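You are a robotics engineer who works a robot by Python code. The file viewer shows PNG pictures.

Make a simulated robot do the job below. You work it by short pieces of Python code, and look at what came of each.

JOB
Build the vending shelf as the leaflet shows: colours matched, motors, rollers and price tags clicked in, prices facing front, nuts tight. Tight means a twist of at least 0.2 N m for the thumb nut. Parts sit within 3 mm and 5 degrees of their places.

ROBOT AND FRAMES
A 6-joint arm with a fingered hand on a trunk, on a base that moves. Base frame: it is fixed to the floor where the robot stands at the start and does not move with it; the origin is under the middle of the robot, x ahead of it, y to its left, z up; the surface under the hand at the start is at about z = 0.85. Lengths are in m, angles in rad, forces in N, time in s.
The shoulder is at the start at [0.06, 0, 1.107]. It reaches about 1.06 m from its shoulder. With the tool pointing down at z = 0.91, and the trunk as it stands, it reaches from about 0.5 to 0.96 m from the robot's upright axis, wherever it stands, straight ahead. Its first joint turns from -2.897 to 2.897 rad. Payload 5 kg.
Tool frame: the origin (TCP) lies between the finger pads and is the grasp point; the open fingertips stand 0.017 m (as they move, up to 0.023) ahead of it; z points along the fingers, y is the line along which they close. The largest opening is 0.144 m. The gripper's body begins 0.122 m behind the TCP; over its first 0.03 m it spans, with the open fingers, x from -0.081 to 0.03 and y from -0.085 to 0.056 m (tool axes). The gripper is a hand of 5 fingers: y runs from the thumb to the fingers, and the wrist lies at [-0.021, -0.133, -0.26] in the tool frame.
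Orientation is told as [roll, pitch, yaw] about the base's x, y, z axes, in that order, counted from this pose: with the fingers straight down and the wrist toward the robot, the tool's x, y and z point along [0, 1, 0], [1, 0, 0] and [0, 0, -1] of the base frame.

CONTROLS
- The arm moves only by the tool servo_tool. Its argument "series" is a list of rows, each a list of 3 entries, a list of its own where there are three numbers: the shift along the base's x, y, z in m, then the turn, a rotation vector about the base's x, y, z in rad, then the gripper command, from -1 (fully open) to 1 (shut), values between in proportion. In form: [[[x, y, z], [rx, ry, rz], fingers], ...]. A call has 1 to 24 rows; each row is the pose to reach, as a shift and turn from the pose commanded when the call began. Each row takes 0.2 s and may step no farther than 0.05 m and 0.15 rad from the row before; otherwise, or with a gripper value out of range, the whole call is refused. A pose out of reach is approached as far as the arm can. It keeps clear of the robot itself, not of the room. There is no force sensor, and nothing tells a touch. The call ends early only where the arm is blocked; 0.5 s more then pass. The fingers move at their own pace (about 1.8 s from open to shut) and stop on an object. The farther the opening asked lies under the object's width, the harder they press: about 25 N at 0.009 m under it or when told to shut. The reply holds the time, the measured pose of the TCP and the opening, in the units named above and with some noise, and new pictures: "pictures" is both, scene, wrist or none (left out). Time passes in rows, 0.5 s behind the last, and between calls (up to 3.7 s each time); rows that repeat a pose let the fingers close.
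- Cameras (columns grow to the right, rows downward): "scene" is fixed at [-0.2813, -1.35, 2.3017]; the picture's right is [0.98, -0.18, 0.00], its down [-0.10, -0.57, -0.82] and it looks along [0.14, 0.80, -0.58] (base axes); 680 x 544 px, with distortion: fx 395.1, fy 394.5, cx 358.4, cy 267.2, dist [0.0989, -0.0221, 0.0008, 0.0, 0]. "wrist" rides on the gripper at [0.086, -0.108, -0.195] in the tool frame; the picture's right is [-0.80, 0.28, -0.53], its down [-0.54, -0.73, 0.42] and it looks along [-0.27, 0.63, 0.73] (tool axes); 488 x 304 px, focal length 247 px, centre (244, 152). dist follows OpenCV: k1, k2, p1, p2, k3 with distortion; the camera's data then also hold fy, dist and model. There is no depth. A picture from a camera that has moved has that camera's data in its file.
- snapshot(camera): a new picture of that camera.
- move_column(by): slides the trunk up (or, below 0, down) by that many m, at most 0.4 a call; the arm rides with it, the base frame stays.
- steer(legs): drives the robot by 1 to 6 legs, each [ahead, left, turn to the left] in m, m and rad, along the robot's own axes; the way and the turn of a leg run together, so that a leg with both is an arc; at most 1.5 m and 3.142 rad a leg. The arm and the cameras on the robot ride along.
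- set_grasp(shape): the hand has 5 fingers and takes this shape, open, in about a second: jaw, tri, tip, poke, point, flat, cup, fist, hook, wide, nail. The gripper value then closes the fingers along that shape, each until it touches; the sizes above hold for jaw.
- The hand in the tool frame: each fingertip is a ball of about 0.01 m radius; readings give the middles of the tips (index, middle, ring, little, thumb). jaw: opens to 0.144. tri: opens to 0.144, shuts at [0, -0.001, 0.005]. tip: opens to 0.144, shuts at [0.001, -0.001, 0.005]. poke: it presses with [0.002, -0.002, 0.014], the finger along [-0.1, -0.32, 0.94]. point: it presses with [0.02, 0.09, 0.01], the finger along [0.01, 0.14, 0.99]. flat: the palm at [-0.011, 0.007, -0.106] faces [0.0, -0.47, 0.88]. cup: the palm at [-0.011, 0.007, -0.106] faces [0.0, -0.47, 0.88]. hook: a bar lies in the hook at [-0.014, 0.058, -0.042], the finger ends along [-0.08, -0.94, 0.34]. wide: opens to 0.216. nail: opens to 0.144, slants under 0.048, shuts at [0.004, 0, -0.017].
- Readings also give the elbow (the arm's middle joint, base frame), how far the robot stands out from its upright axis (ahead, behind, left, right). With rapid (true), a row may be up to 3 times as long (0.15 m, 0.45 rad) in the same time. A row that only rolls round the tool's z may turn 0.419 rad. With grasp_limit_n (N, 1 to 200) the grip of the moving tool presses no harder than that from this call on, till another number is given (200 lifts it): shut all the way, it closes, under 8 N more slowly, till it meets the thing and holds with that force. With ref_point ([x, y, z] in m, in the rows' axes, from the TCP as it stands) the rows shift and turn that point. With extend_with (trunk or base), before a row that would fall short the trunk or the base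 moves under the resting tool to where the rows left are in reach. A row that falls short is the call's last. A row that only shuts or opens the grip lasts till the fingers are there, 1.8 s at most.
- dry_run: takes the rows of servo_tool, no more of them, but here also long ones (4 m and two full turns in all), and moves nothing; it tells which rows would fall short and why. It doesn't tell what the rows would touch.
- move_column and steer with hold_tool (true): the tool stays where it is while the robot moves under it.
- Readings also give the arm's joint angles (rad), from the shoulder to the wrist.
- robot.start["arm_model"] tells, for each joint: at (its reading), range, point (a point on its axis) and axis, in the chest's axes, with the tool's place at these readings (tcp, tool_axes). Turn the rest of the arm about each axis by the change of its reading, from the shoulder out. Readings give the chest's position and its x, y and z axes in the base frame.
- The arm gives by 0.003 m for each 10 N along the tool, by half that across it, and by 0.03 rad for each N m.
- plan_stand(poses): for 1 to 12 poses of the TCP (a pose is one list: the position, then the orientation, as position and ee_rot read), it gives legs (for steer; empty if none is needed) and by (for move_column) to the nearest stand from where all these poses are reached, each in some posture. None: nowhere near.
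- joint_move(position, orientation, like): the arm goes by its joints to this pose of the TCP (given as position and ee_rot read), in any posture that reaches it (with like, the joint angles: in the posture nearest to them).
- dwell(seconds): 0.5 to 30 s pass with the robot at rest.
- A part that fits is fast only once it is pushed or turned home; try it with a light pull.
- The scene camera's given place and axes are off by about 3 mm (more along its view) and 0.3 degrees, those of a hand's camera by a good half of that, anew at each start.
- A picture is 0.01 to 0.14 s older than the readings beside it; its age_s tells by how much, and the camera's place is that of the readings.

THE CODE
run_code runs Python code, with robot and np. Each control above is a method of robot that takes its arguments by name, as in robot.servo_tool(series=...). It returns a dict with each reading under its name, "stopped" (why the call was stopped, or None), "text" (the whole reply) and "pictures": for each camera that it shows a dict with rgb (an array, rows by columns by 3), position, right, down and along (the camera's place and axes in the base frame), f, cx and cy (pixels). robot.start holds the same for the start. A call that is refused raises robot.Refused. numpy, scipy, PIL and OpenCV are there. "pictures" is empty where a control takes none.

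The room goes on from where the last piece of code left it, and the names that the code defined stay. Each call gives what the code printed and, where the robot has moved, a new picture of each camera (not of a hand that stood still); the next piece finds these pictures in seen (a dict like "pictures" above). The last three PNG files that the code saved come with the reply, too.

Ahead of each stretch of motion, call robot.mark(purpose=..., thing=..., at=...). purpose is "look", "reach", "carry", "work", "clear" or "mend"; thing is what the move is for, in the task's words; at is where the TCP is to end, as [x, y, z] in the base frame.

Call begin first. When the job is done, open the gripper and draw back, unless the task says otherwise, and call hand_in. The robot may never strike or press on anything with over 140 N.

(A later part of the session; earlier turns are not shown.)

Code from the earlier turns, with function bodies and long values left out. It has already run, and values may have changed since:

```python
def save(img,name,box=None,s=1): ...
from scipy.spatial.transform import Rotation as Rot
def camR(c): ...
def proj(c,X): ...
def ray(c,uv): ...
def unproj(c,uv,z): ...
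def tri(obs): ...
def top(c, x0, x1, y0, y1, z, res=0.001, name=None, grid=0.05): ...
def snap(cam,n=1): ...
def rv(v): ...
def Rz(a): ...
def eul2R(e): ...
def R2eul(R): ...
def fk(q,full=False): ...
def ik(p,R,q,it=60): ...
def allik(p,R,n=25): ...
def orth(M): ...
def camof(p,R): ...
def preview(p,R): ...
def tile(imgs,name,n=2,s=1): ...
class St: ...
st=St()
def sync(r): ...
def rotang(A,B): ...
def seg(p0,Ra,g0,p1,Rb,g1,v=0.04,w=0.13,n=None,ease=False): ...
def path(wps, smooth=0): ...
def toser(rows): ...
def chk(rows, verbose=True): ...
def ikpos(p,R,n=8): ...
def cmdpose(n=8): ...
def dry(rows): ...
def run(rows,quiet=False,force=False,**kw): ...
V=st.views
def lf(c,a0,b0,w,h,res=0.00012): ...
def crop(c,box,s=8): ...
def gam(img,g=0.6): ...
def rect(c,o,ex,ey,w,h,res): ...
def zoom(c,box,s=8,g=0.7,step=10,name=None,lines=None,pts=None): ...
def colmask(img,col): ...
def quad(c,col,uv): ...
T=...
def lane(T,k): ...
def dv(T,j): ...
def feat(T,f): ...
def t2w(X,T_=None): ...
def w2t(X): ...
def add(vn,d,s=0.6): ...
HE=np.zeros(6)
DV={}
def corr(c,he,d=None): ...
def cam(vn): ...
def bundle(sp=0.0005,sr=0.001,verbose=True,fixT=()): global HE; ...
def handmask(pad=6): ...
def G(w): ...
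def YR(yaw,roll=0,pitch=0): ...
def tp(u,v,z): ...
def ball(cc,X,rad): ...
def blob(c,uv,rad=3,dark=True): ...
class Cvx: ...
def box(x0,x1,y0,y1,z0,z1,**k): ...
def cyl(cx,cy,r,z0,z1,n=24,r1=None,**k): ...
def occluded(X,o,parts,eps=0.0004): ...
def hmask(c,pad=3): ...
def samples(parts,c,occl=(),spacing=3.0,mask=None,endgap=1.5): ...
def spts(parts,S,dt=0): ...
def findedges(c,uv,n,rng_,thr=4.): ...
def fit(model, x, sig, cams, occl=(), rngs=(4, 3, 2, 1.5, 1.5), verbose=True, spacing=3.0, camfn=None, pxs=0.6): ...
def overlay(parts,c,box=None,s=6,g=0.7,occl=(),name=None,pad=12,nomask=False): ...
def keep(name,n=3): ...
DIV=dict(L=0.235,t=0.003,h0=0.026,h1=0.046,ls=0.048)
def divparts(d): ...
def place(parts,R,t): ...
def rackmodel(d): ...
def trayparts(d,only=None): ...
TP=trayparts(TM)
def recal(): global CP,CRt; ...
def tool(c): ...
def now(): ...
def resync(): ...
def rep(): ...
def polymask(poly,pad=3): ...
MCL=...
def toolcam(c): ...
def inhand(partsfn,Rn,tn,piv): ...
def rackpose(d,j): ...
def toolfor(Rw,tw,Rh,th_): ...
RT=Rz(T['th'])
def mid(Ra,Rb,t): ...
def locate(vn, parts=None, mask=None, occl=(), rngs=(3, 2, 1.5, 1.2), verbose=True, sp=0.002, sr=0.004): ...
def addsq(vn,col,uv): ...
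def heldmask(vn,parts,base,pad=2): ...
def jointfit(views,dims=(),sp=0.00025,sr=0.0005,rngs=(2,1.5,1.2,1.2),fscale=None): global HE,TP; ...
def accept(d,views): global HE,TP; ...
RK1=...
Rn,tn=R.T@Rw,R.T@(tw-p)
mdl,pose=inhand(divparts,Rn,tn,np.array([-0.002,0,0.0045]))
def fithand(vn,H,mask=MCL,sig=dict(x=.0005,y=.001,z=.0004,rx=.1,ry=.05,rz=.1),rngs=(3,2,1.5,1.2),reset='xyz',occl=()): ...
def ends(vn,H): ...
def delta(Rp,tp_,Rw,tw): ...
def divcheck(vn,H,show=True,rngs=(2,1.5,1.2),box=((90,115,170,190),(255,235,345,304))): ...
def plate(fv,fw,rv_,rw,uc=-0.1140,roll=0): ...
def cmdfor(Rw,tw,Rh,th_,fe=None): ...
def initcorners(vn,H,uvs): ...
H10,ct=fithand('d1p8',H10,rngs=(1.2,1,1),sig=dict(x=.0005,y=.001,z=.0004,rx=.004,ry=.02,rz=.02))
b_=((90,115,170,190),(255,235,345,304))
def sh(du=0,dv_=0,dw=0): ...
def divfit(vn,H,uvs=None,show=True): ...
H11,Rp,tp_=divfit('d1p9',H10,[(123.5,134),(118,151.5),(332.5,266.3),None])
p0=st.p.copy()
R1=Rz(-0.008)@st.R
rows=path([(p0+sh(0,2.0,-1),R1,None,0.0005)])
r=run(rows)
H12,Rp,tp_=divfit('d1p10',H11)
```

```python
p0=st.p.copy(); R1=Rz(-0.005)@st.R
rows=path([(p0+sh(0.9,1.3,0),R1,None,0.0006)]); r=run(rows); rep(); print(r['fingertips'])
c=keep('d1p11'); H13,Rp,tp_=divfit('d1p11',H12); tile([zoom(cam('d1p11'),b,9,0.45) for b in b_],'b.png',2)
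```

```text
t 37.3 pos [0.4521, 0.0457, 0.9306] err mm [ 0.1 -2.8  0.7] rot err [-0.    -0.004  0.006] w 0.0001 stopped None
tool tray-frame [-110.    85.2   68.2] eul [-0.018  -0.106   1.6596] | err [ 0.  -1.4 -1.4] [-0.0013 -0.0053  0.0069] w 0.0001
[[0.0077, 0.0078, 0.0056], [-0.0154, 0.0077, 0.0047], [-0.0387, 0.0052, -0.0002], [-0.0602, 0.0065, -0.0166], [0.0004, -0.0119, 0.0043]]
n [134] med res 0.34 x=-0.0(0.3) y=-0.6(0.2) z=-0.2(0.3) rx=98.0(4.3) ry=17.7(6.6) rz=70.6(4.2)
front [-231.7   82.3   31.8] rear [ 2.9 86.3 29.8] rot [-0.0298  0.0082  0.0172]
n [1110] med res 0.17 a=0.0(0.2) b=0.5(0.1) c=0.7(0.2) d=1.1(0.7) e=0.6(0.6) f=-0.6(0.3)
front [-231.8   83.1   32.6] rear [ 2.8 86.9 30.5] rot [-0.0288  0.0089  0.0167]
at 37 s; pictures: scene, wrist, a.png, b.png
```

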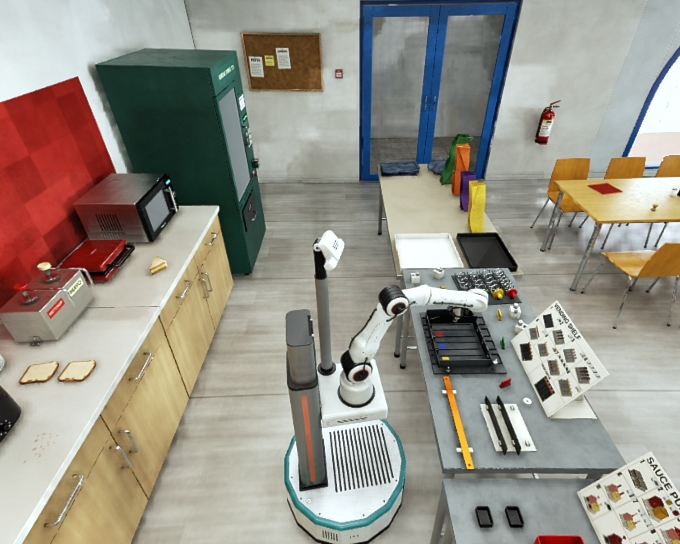

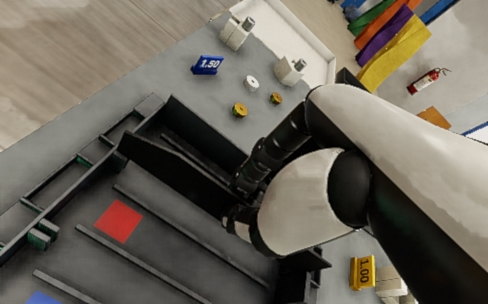

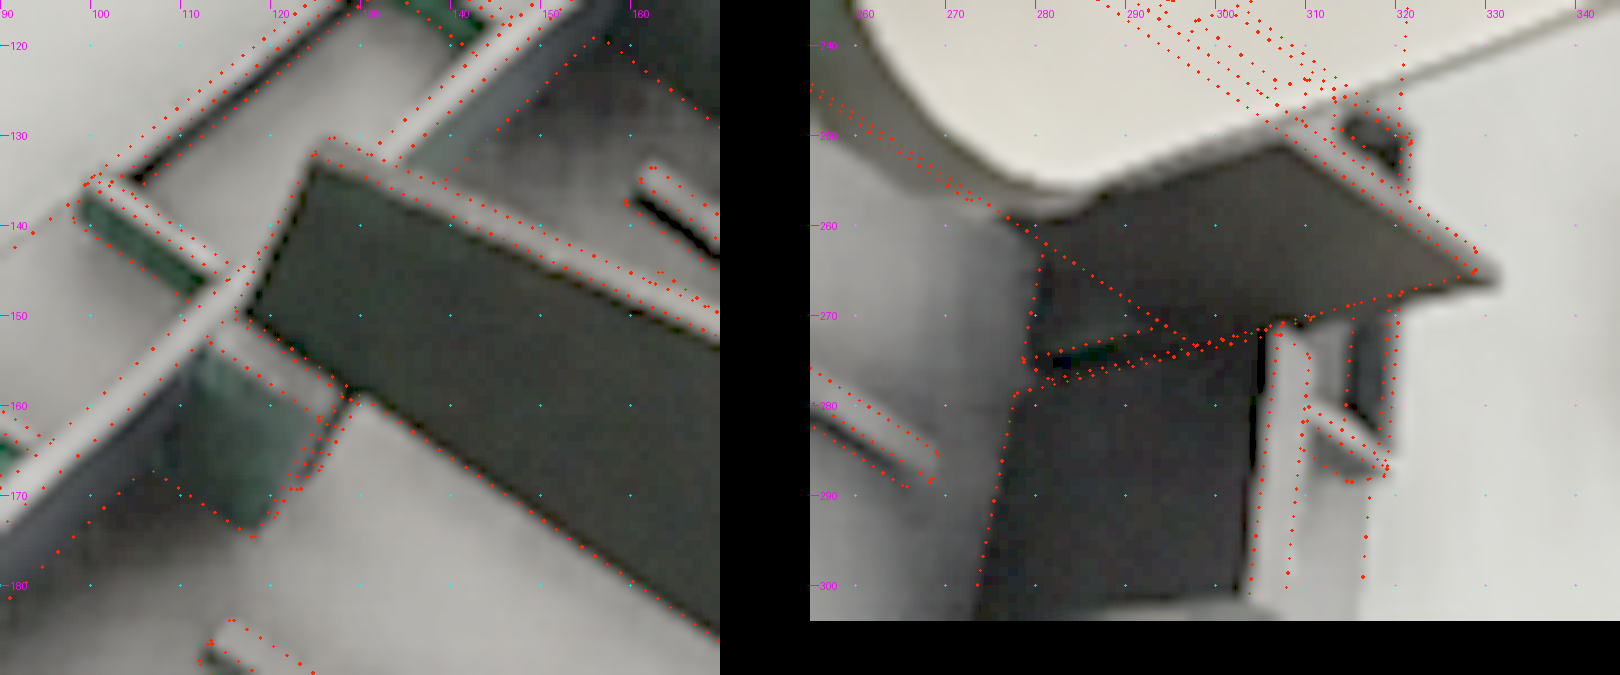

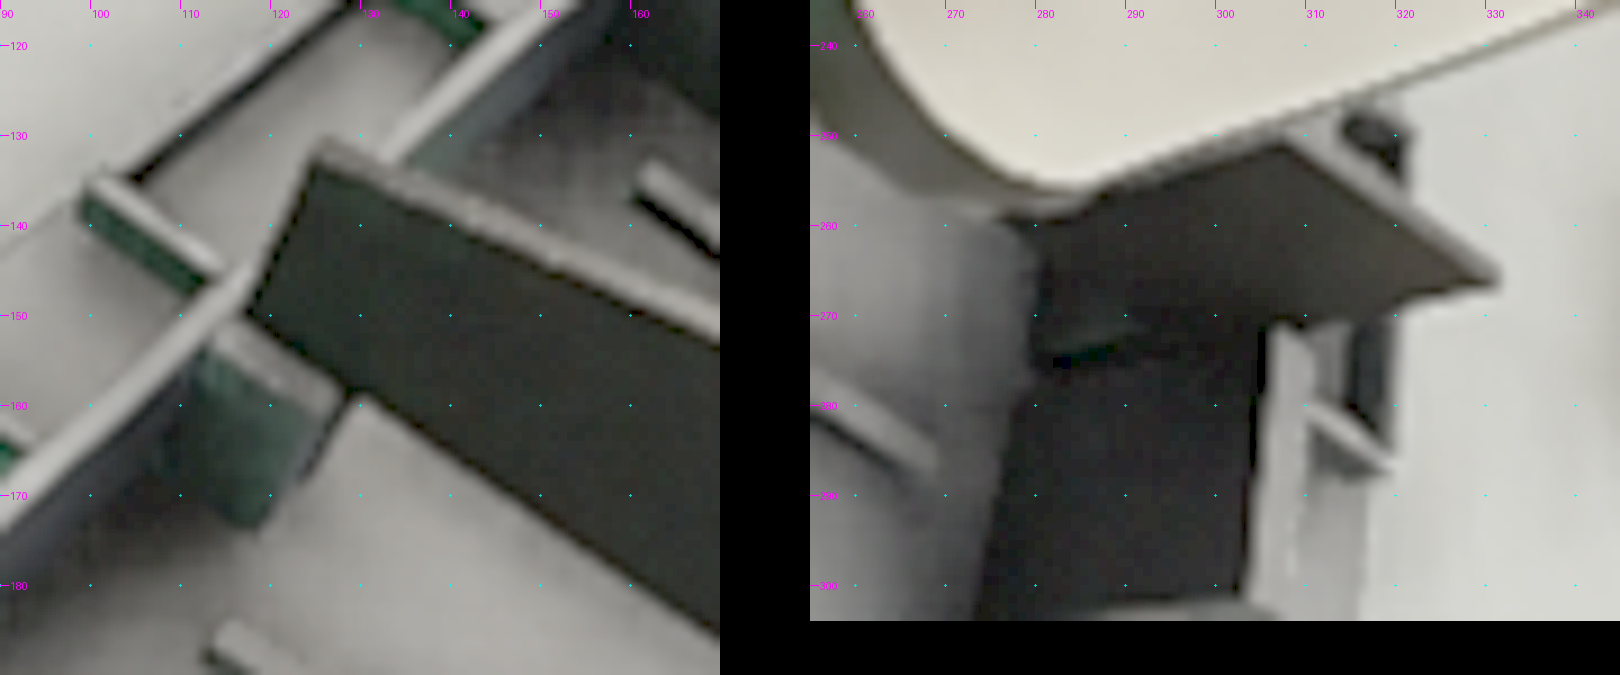

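```python
p0=st.p.copy()
rows=path([(p0+sh(0.2,0.3,-1.5),),(p0+sh(0.2,0.3,-5),None,None,0.002)]); r=run(rows); rep(); print(r['fingertips'])
c=keep('d1p12'); H14,Rp,tp_=divfit('d1p12',H13,show=False); tile([zoom(cam('d1p12'),b,9,0.45) for b in b_],'b.png',2)
```

```text
t 38.4 pos [0.4517, 0.0463, 0.925] err mm [-0.5 -2.5  0.1] rot err [-0.    -0.007  0.008] w 0.0001 stopped None
tool tray-frame [-110.    84.4   64.2] eul [-0.0195 -0.1075  1.6581] | err [-0.2 -2.6 -0.3] [ 0.0003 -0.0067  0.0053] w 0.0001
[[0.0084, 0.0077, 0.006], [-0.0155, 0.0079, 0.0039], [-0.0387, 0.0052, -0.0002], [-0.0602, 0.0065, -0.0166], [0.0004, -0.0119, 0.0043]]
n [133] med res 0.34 x=-0.1(0.3) y=-0.1(0.2) z=0.0(0.3) rx=76.2(5.1) ry=8.5(7.3) rz=68.2(4.7)
front [-231.3   82.7   26.4] rear [ 3.3 86.9 26.7] rot [-0.006  -0.0016  0.0176]
n [1137] med res 0.17 a=0.5(0.2) b=1.3(0.1) c=-0.5(0.2) d=0.7(0.6) e=0.3(0.6) f=0.6(0.3)
front [-231.1   84.2   26. ] rear [ 3.5 88.5 26.2] rot [-0.0053 -0.0012  0.0182]
at 38 s; pictures: scene, wrist, b.png
```

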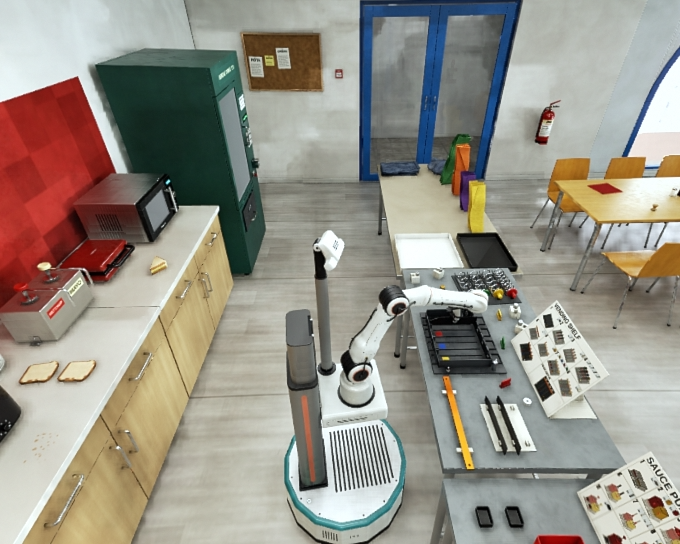

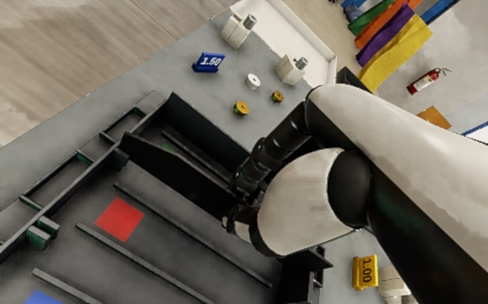

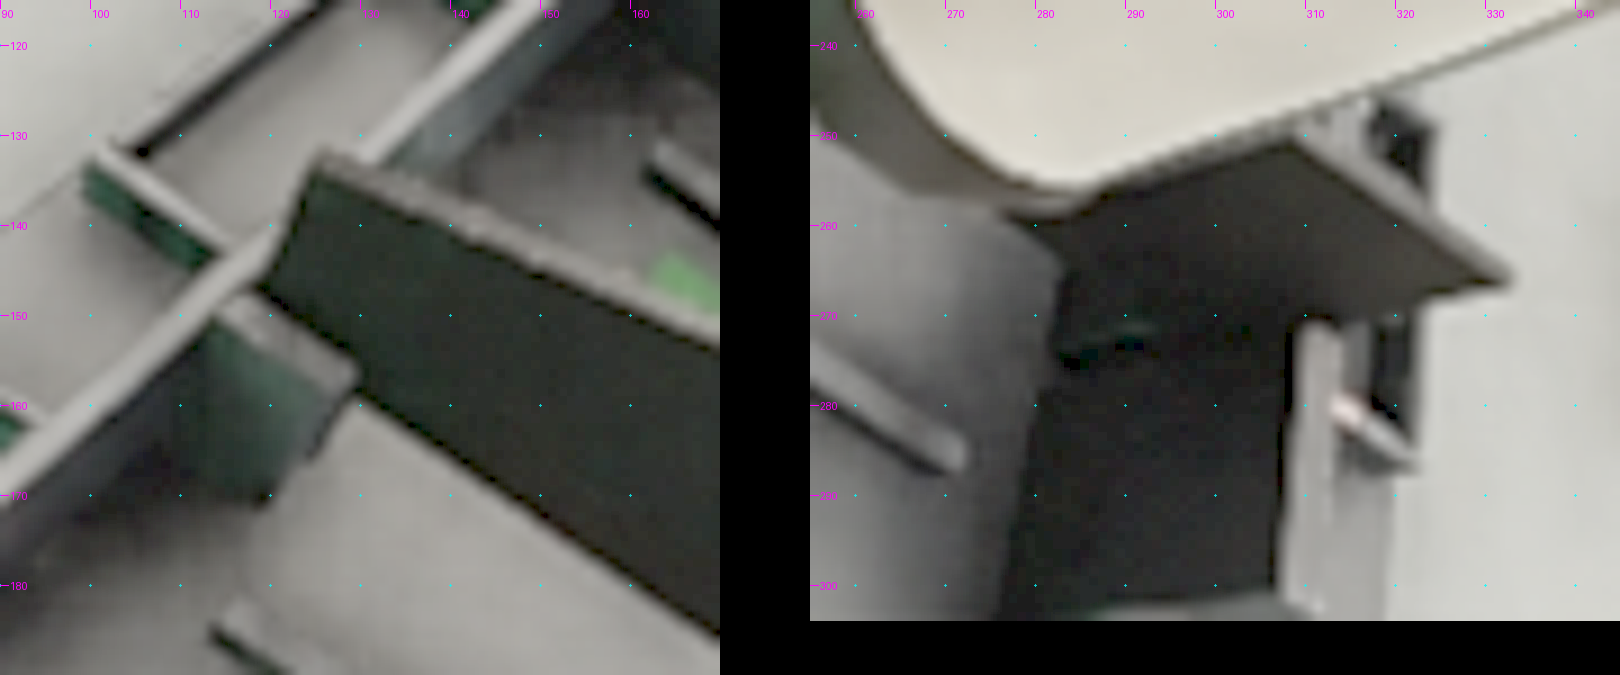

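```python
p0=st.p.copy()
rows=path([(p0+sh(0,-0.3,-22),None,None,0.008),(p0+sh(0,-0.3,-29),None,None,0.004)]); r=run(rows); rep(); print(r['fingertips'])
c=keep('d1p13'); DV['d1p13']=locate('d1p13',mask=heldmask('d1p13',place(divparts(DIV),RT,t2w([-0.114,0.085,0])),MCL),rngs=(2,1.5,1.2),sp=0.0006,sr=0.0008)
def placed_div(j,u=-0.114): return place(divparts(DIV),RT,t2w([u,dv(T,j),0]))
overlay(placed_div(0),cam('d1p13'),(90,100,350,304),6,0.45,name='a.png',nomask=True,occl=TP)
```

```text
t 39.6 pos [0.4521, 0.0461, 0.8982] err mm [-0.1 -2.4  2.3] rot err [ 0.002 -0.009  0.008] w 0.0001 stopped None
tool tray-frame [-111.    85.6   37.5] eul [-0.0198 -0.1088  1.6571] | err [-1.1 -1.1  2. ] [ 0.0017 -0.0068  0.0042] w 0.0001
[[0.0077, 0.0063, 0.0063], [-0.016, 0.0073, 0.0049], [-0.0387, 0.0052, -0.0002], [-0.0602, 0.0065, -0.0166], [0.0004, -0.0119, 0.0043]]
n [1231] med res 0.19 a=1.5(0.1) b=-0.1(0.1) c=0.3(0.1) d=1.3(0.6) e=0.3(0.5) f=1.1(0.3)
at 40 s; pictures: scene, wrist, a.png
```

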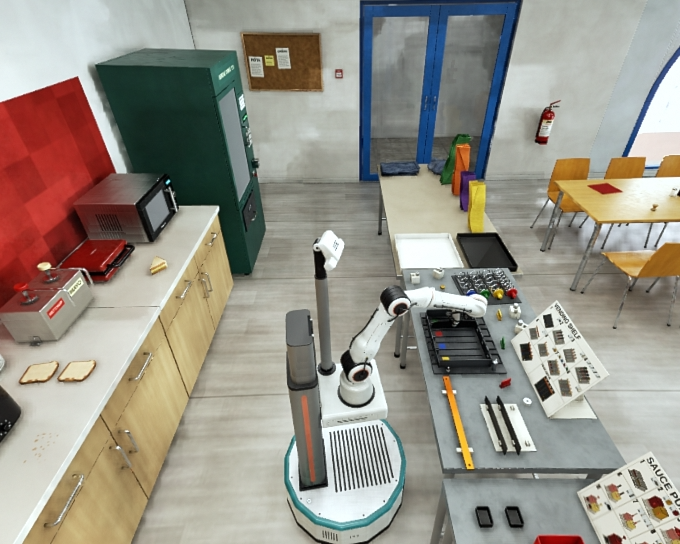

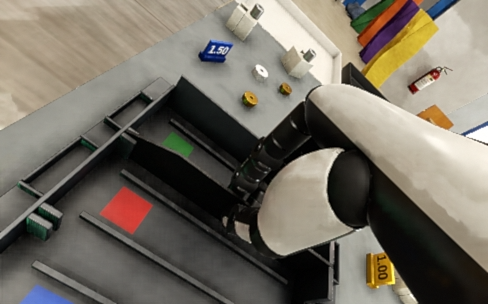

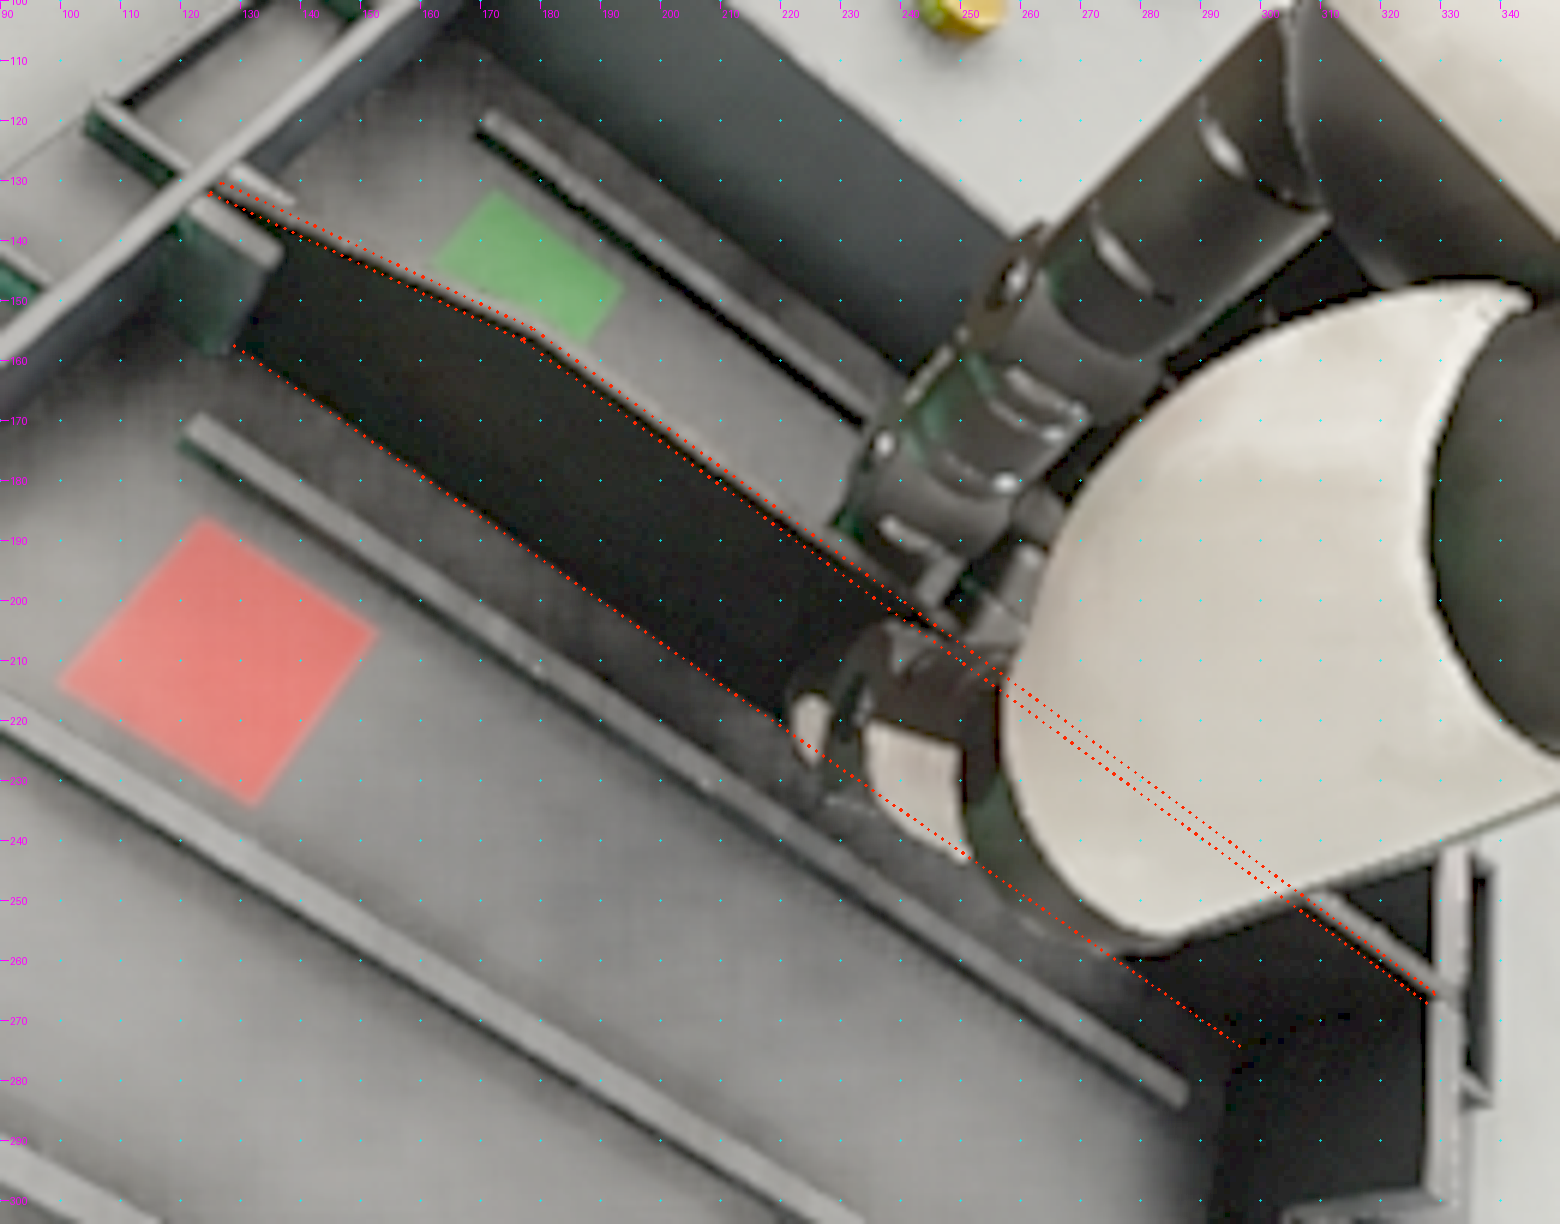

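```python
robot.mark(purpose="clear",thing="divider 1",at=(st.p+[0,0,0.05]).tolist())
r=run(path([(st.p+[0,0,0.002],None,G(0.024))])+path([(st.p+[0,0,0.002],None,G(0.024))]))
p0=st.p.copy()
# wanted pose of the plate in the hand
Rh0=rv([0.075,-0.005,0.08])@Rn@rv([0,0,0]); Rh0=orth(Rh0)
Rw,tw=rackpose(RK1,1); Rw=Rz(T['th']-np.pi/2+0.0178)
grip_own=np.array([0.003,0,0.033])   # contact point on the plate, own frame
Rpk=Rw@Rh0.T; ppk=tw+Rw@grip_own-Rpk@np.array([-0.001,-0.001,0.0045]); print(w2t(ppk),R2eul(RT.T@Rpk))
robot.mark(purpose="reach",thing="divider 2",at=ppk.tolist())
rows=path([(p0+[0,0,0.03],None,None,0.02),(p0+sh(0,-60,75),mid(st.R,Rpk,0.08),None,0.045,0.14),(ppk+sh(0,70,70),mid(st.R,Rpk,0.92),None,0.047,0.14),(ppk+[0,0,0.025],Rpk,None,0.035,0.1)],smooth=1)
chk(rows); r=run(rows+[rows[-1]]); rep()
c=keep('d2g0'); 
two=lambda d:rackmodel(d)[:2]
overlay(two(RK1),cam('d2g0'),(20,100,350,304),4,name='a.png')
```

```text
t 40.5 pos [0.4517, 0.0452, 0.8975] err mm [-0.5 -3.3 -0.4] rot err [ 0.001 -0.006  0.009] w 0.0055 stopped None
[-0.0202 -0.4639  0.0321] [-0.0058 -0.1128  0.0988]
rows 17 bad [] maxdq [0.08 0.06 0.   0.05 0.03 0.06 0.1 ] 
 qend [ 0.69  0.22  0.    1.78  0.58  0.74 -1.35] min|q5| 0.74 qmin [-0.16  0.07  0.    1.59  0.41  0.74 -2.11] qmax [ 0.69  0.37  0.    1.84  0.58  1.39 -1.33]
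t 45.4 pos [0.4622, -0.5099, 0.9181] err mm [ 0.2 -0.6  0.7] rot err [-0.004 -0.003  0.003] w 0.0237 stopped None
tool tray-frame [ -19.9 -462.3   56.8] eul [-0.0108 -0.1169  0.1019] | err [ 0.3  1.6 -0.3] [-0.0046 -0.0045  0.0025] w 0.0237
at 45 s; pictures: scene, wrist, a.png
```

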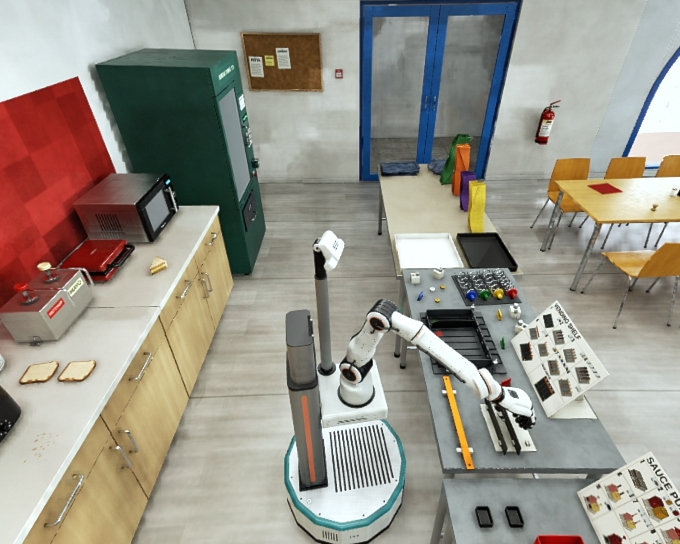

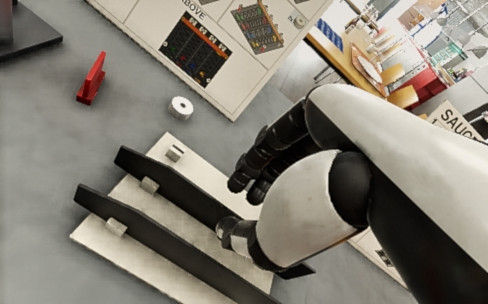

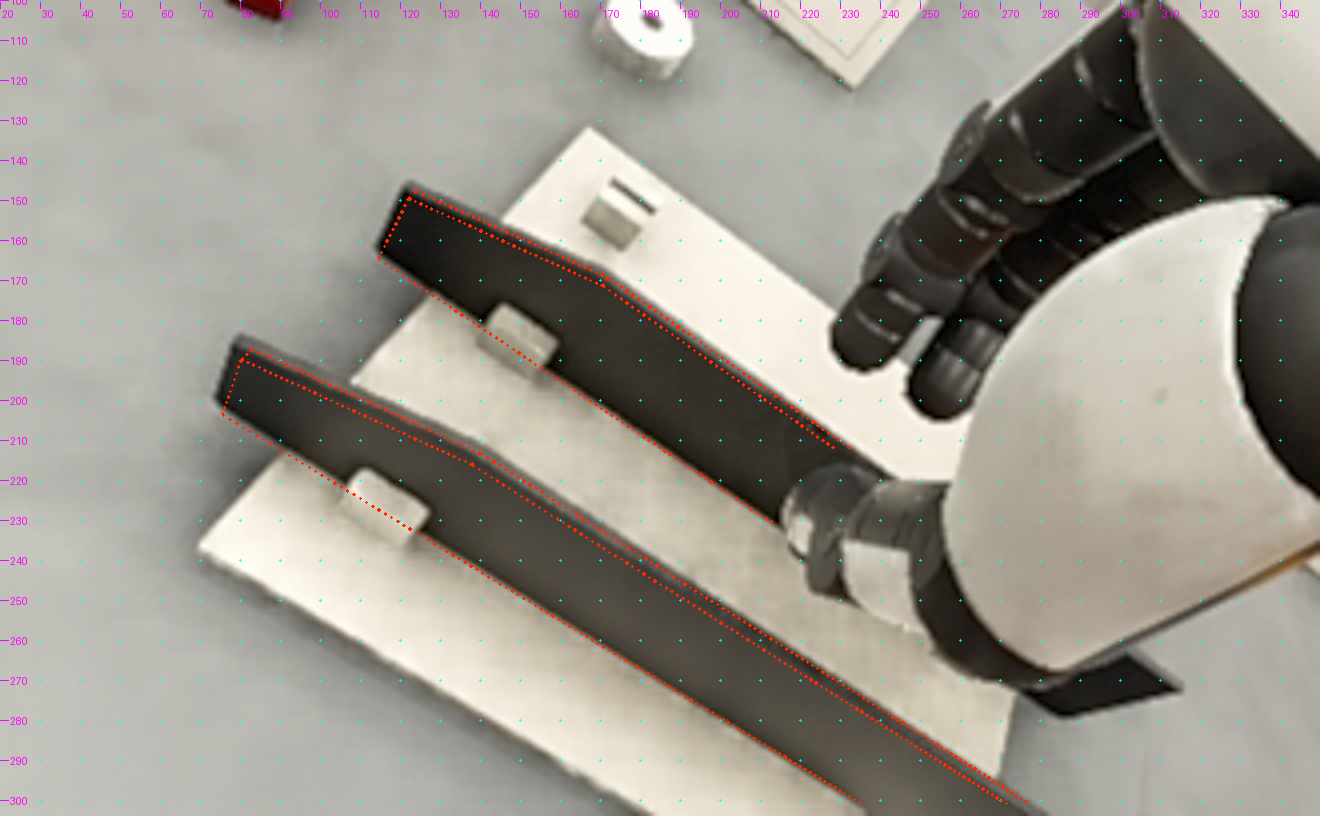

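```python
def openmask(c): return (hmask(c)*(np.arange(488)<276))|polymask([(276,268),(368,228),(410,304),(488,304),(488,145),(345,85),(305,95),(262,135)],3)
c=cam('d2g0'); c['mask']=openmask(c)
x=dict(RK1); x.update(r0=0,r1=-0.01)
RK2=fit(two,x,dict(z=.0007,**{k+str(j):s for j in range(2) for k,s in dict(u=.003,v=.002,a=.02,r=.02).items()}),[c],rngs=(4,3,2,1.5,1.2))
overlay(two(RK2),c,(20,100,350,304),4,name='a.png',nomask=True)
save(seen['scene']['rgb'],'b.png',(410,295,520,385),10)
```

```text
n [353] med res 0.10 z=855.7(0.4) u0=-71.1(0.2) v0=-459.9(0.2) a0=8.0(0.8) r0=-33.3(2.3) u1=-21.1(0.2) v1=-460.0(0.2) a1=9.2(1.0) r1=-44.7(4.0)
at 45 s; pictures: a.png, b.png
```

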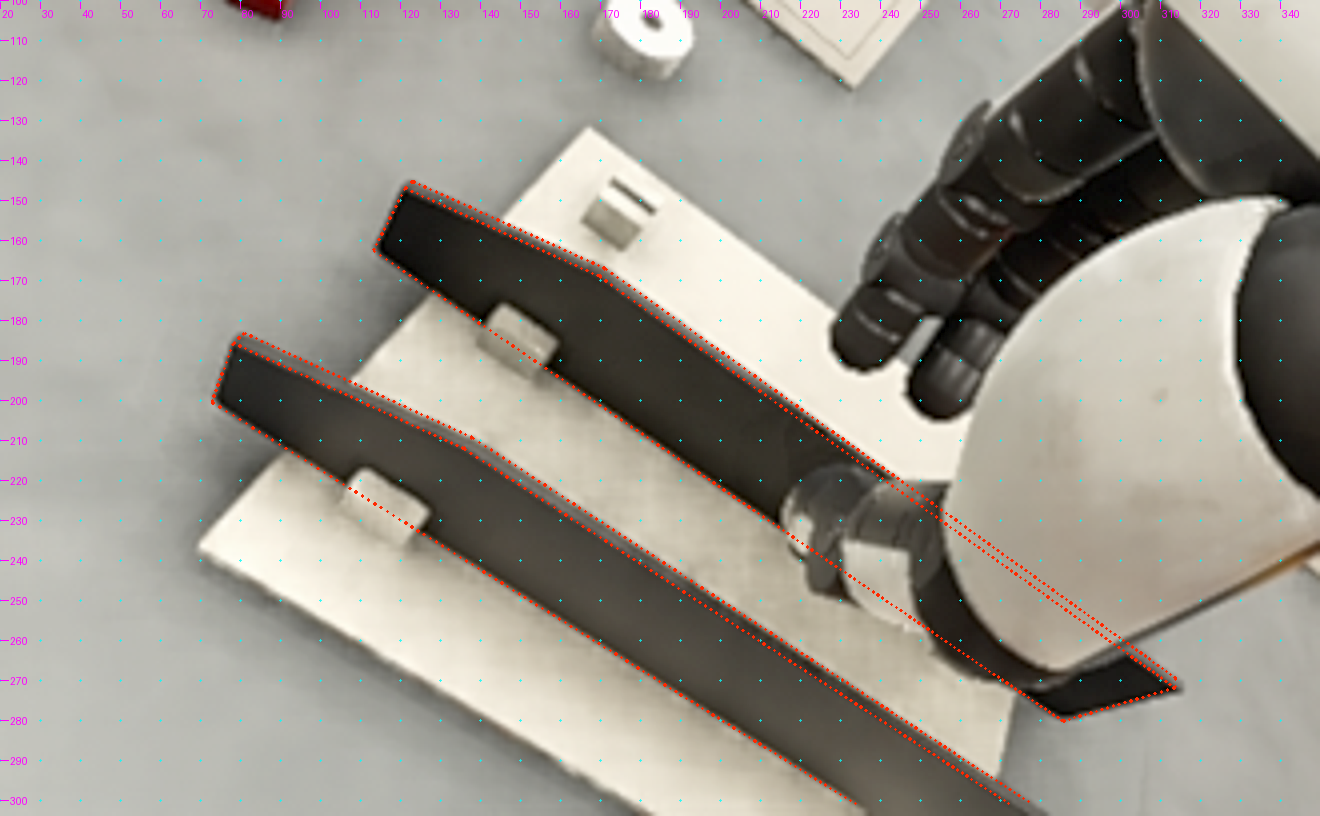

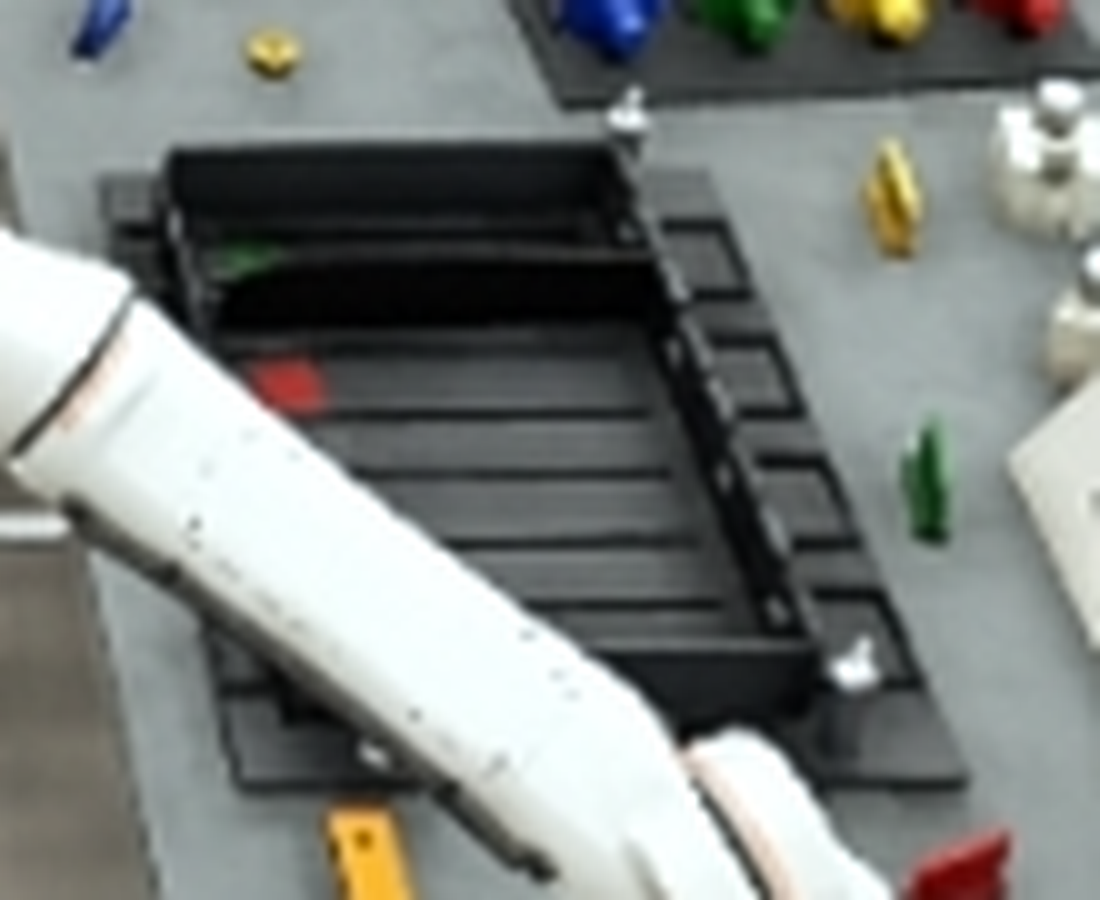

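```python
c=cam('d1p13'); c['mask']=MCL
m1=lambda d: place(divparts(d),RT@rv([d['r'],0,0]),t2w([d['u'],d['v'],0]))
x=dict(DIV,u=-0.114,v=0.085,r=0,h1=0.047)
d_=fit(m1,x,dict(h0=.003,h1=.003,ls=.004,u=.001,v=.0004,r=.005),[c],occl=TP,rngs=(2,1.5,1.2))
overlay(m1(d_),c,(90,100,350,304),6,0.45,name='a.png',nomask=True,occl=TP)
def multifit(model,x,sig,vns,masks=None,sp=0.0006,sr=0.0008,**k):
    x=dict(x);sig=dict(sig);cs=[]
    for i,v in enumerate(vns):
        c=corr(V[v],HE) if isinstance(v,str) else v
        if masks and masks[i] is not None: c['mask']=masks[i]
        cs.append(c)
        for q,s in zip('abcdef',[sp]*3+[sr]*3): x['_%d%s'%(i,q)]=0; sig['_%d%s'%(i,q)]=s
    cf=lambda d,i: corr(cs[i],np.zeros(6),np.array([d['_%d%s'%(i,q)] for q in 'abcdef']))
    d=fit(model,x,sig,cs,camfn=cf,verbose=False,**k)
    print(' '.join('%s=%.1f'%(q,d[q]*1000) for q in sig if q[0]!='_'),'| cam shifts',[np.round([d['_%d%s'%(i,q)]*1000 for q in 'abc'],1).tolist() for i in range(len(cs))])
    return {q:d[q] for q in d if q[0]!='_'},[cf(d,i) for i in range(len(cs))]
x=dict(RK1,r0=0,r1=0,r2=0,h1=0.046)
d_,cs=multifit(rackmodel,x,dict(z=.002,L=.002,h0=.002,h1=.002,t=.0003,ls=.002,**{k+str(j):s for j in range(3) for k,s in dict(u=.002,v=.002,a=.01).items()}),['d1h','d1g0','w1','w0','t1'],[None,openmask(V['d1g0']),None,None,None],rngs=(2,1.5,1.2))
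tile([overlay(rackmodel(d_),cs[1],(20,120,350,304),4,nomask=True),overlay(rackmodel(d_),cs[2],s=7)],'b.png',1)
```

```text
n [121] med res 0.10 h0=30.5(0.5) h1=47.3(0.4) ls=48.0(0.9) u=-114.5(0.6) v=85.0(0.1) r=0.2(4.9)
z=855.2 L=233.7 h0=30.5 h1=46.8 t=2.9 ls=47.2 u0=-70.2 v0=-462.3 a0=19.9 u1=-20.6 v1=-461.5 a1=17.8 u2=29.3 v2=-460.7 a2=18.4 | cam shifts [[-0.4, -0.4, -0.4], [-0.0, -0.7, -0.7], [0.3, 0.5, 1.0], [0.1, 0.3, 0.0], [-0.0, 0.3, 0.1]]
at 45 s; pictures: a.png, b.png
```

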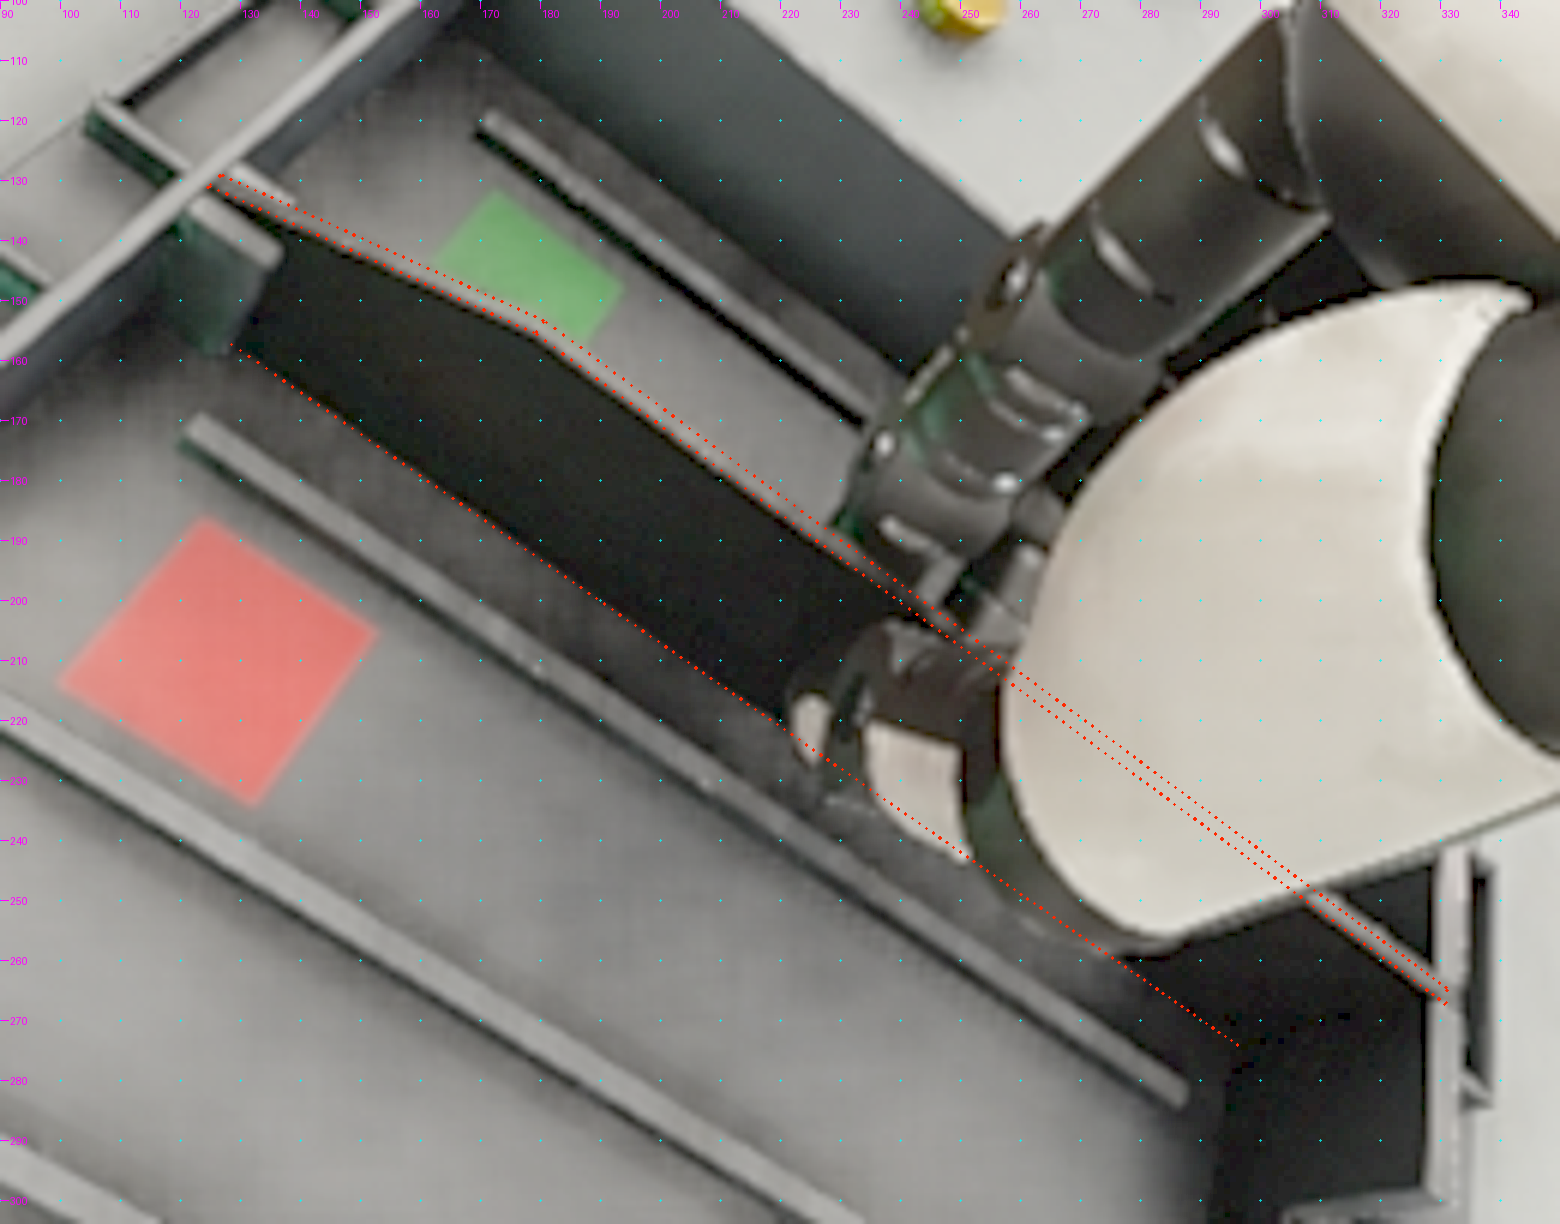

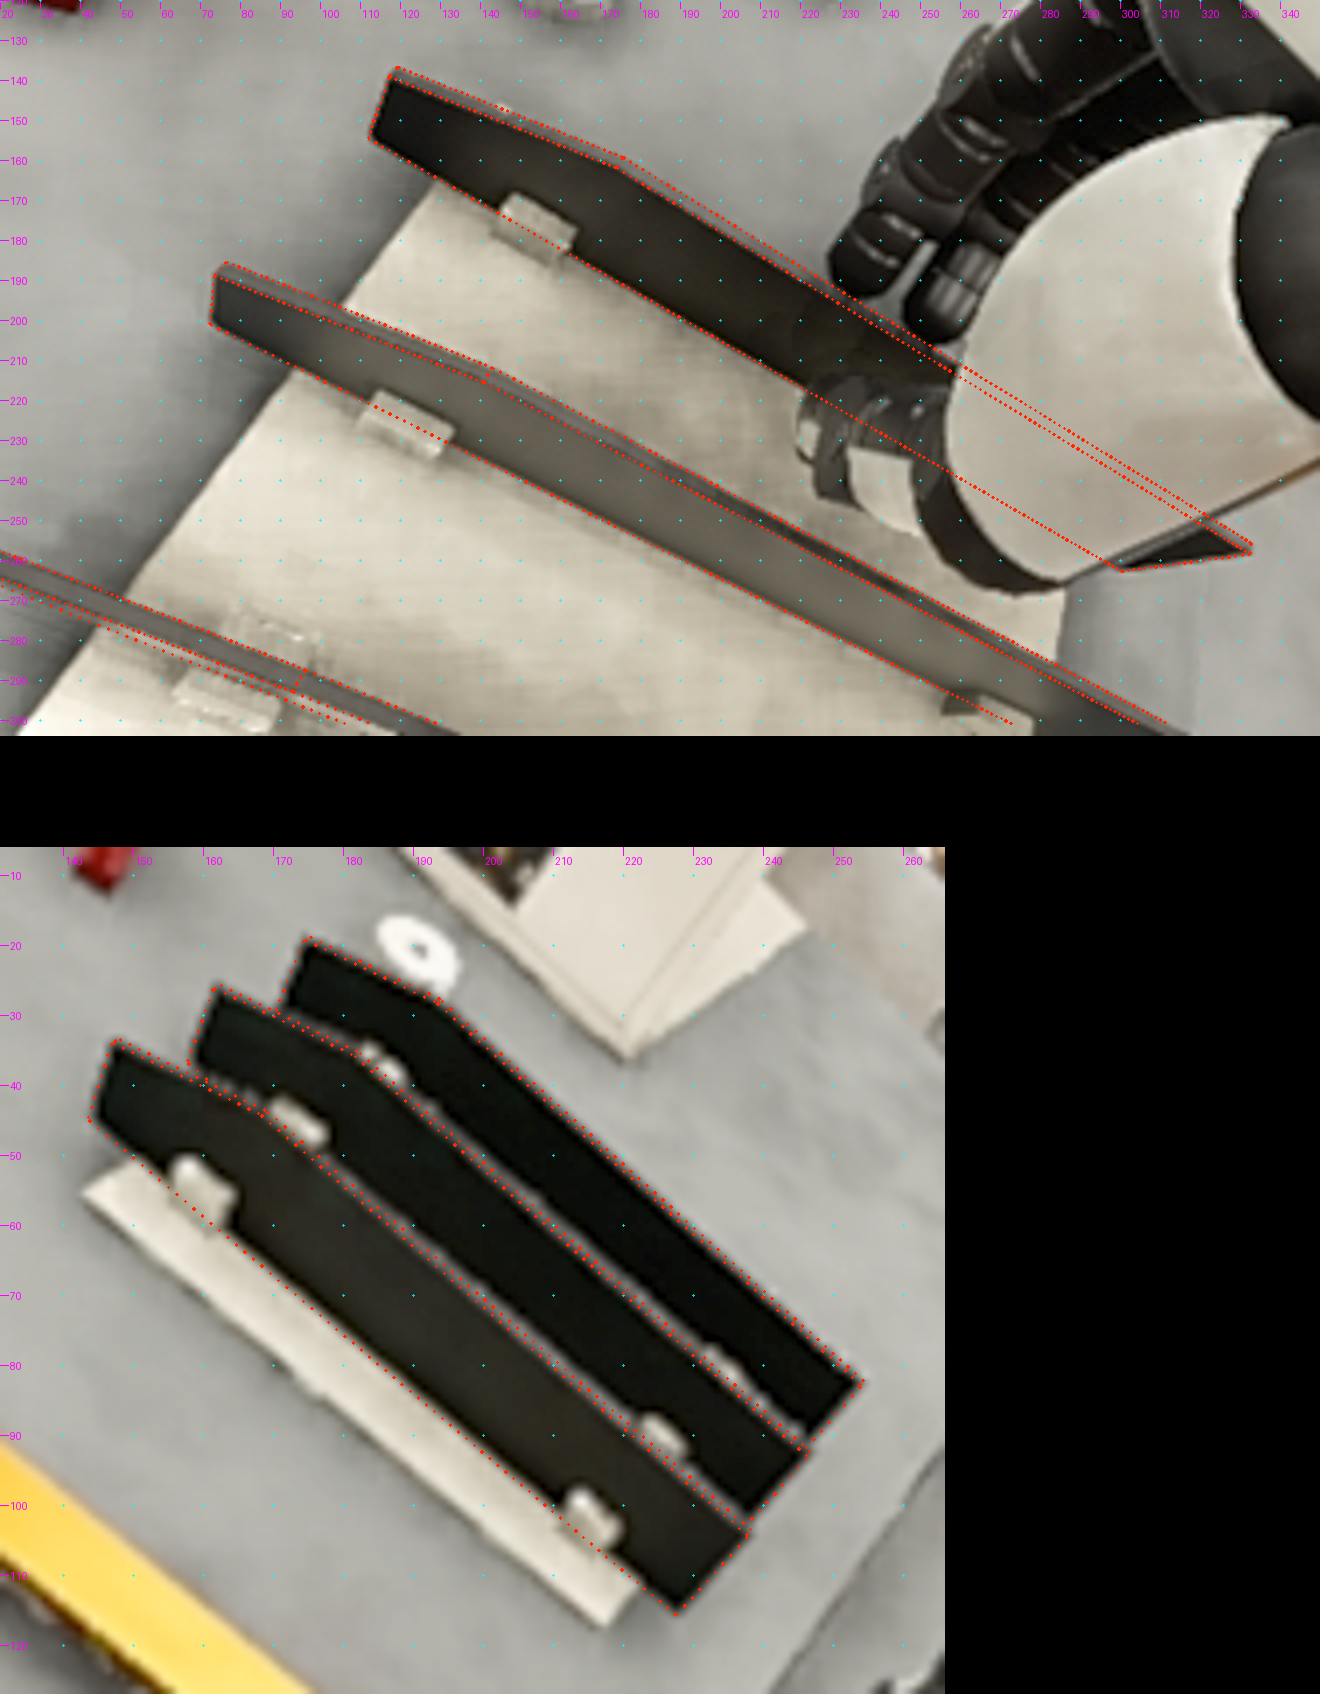

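```python
DIV.update(L=0.234,h0=0.0305,h1=0.0472,ls=0.0476,t=0.0029)
c=cam('d2g0'); c['mask']=openmask(c)
x=dict(RK2); x.update(DIV); x.update(r0=0,r1=0,z=0.8552)
RK2=fit(two,x,dict(z=.0005,**{k+str(j):s for j in range(2) for k,s in dict(u=.003,v=.002,a=.02,r=.01).items()}),[c],rngs=(2,1.5,1.2))
Rh0=orth(rv([0.075,-0.005,0.08])@np.diag([-1,1,-1.]))
def divpick(j,RK):
    Rw,tw=rackpose(RK,j); Rpk=Rw@Rh0.T
    return tw+Rw@grip_own-Rpk@np.array([-0.001,-0.001,0.0045]),Rpk
ppk,Rpk=divpick(1,RK2)
p,R=now(); e=p-st.p; er=Rot.from_matrix(R@st.R.T).as_rotvec()
rows=path([(ppk-e,rv(-er)@Rpk,G(0.018),0.012)]); r=run(rows,grasp_limit_n=8); rep()
r=run(path([(None,None,1.0)])); rep(); print(r['fingertips'])
c=keep('d2g1')
robot.mark(purpose="carry",thing="divider 2",at=tp(-0.111,0.0,0.897).tolist())
r=run(path([(st.p+[0,0,0.02],None,None,0.01),(st.p+[0,0,0.07],None,None,0.025)])); print(r['fingertips']); rep()
c=keep('d2g2')
def sethand(vn,RK,j):
    global mdl,pose,Rn,tn
    p,R=tool(V[vn]); Rw,tw=rackpose(RK,j); Rn,tn=R.T@Rw,R.T@(tw-p); print(tn,Rot.from_matrix(Rn@np.diag([-1,1,-1.])).as_rotvec())
    mdl,pose=inhand(divparts,Rn,tn,np.array([-0.002,0,0.0045]))
c=cam('d2g1'); c['mask']=MCL
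RK3=fit(two,RK2,dict(z=.0005,**{k+str(j):s for j in range(2) for k,s in dict(u=.002,v=.001,a=.02,r=.02).items()}),[c],rngs=(3,2,1.5,1.2))
sethand('d2g1',RK3,1)
H=dict(DIV,x=0,y=0,z=0,rx=0,ry=0,rz=0); H,ct=fithand('d2g2',H,rngs=(5,3,2,1.5,1.2))
overlay(mdl(H),ct,(100,110,350,290),6,name='a.png',nomask=True)
```

```text
n [350] med res 0.11 z=855.4(0.3) u0=-71.0(0.1) v0=-459.7(0.2) a0=6.8(0.8) r0=-1.5(2.0) u1=-20.9(0.2) v1=-459.6(0.2) a1=8.6(1.0) r1=1.2(3.3)
t 46.5 pos [0.4623, -0.5094, 0.8941] err mm [ 0.6 -0.9  0.8] rot err [-0.005 -0.003  0.002] w 0.0191 stopped None
tool tray-frame [ -20.5 -463.3   34.1] eul [ 0.0011 -0.0741  0.0864] | err [ 0.1 -0.2  1.2] [-0.0056 -0.0024  0.0003] w 0.0191
t 47.8 pos [0.4623, -0.5093, 0.8942] err mm [ 0.6 -0.8  0.9] rot err [-0.005 -0.003  0.002] w 0.0 stopped None
tool tray-frame [ -20.4 -463.2   34.2] eul [ 0.0005 -0.0745  0.0872] | err [ 0.2 -0.   1.3] [-0.0062 -0.0029  0.001 ] w 0.0
[[0.0081, 0.0078, 0.006], [-0.0152, 0.0077, 0.0045], [-0.0393, 0.0047, 0.0017], [-0.0608, 0.0067, -0.017], [0.0, -0.0127, 0.0035]]
t 49.1 pos [0.4628, -0.5086, 0.964] err mm [ 1.1 -0.1  0.7] rot err [-0.007 -0.002  0.002] w 0.0 stopped None
[[0.0073, 0.009, 0.0058], [-0.0162, 0.0051, 0.0047], [-0.0393, 0.0031, 0.0015], [-0.0605, 0.0053, -0.0169], [-0.0005, -0.0126, 0.0038]]
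tool tray-frame [ -20.4 -462.9  103.6] eul [ 0.0008 -0.0763  0.086 ] | err [0.2 0.2 0.6] [-0.0057 -0.0046 -0.0002] w 0.0
n [388] med res 0.15 z=855.9(0.3) u0=-70.7(0.1) v0=-461.0(0.2) a0=8.8(0.7) r0=-4.5(1.9) u1=-20.4(0.2) v1=-461.0(0.2) a1=7.0(0.8) r1=31.8(3.2)
[ 0.0021 -0.0028  0.0385] [ 0.0427 -0.0047  0.08  ]
n [161] med res 0.07 x=0.3(0.3) y=0.1(0.2) z=-0.3(0.3) rx=13.1(3.0) ry=-9.6(5.2) rz=52.0(2.9)
at 49 s; pictures: scene, wrist, a.png
```

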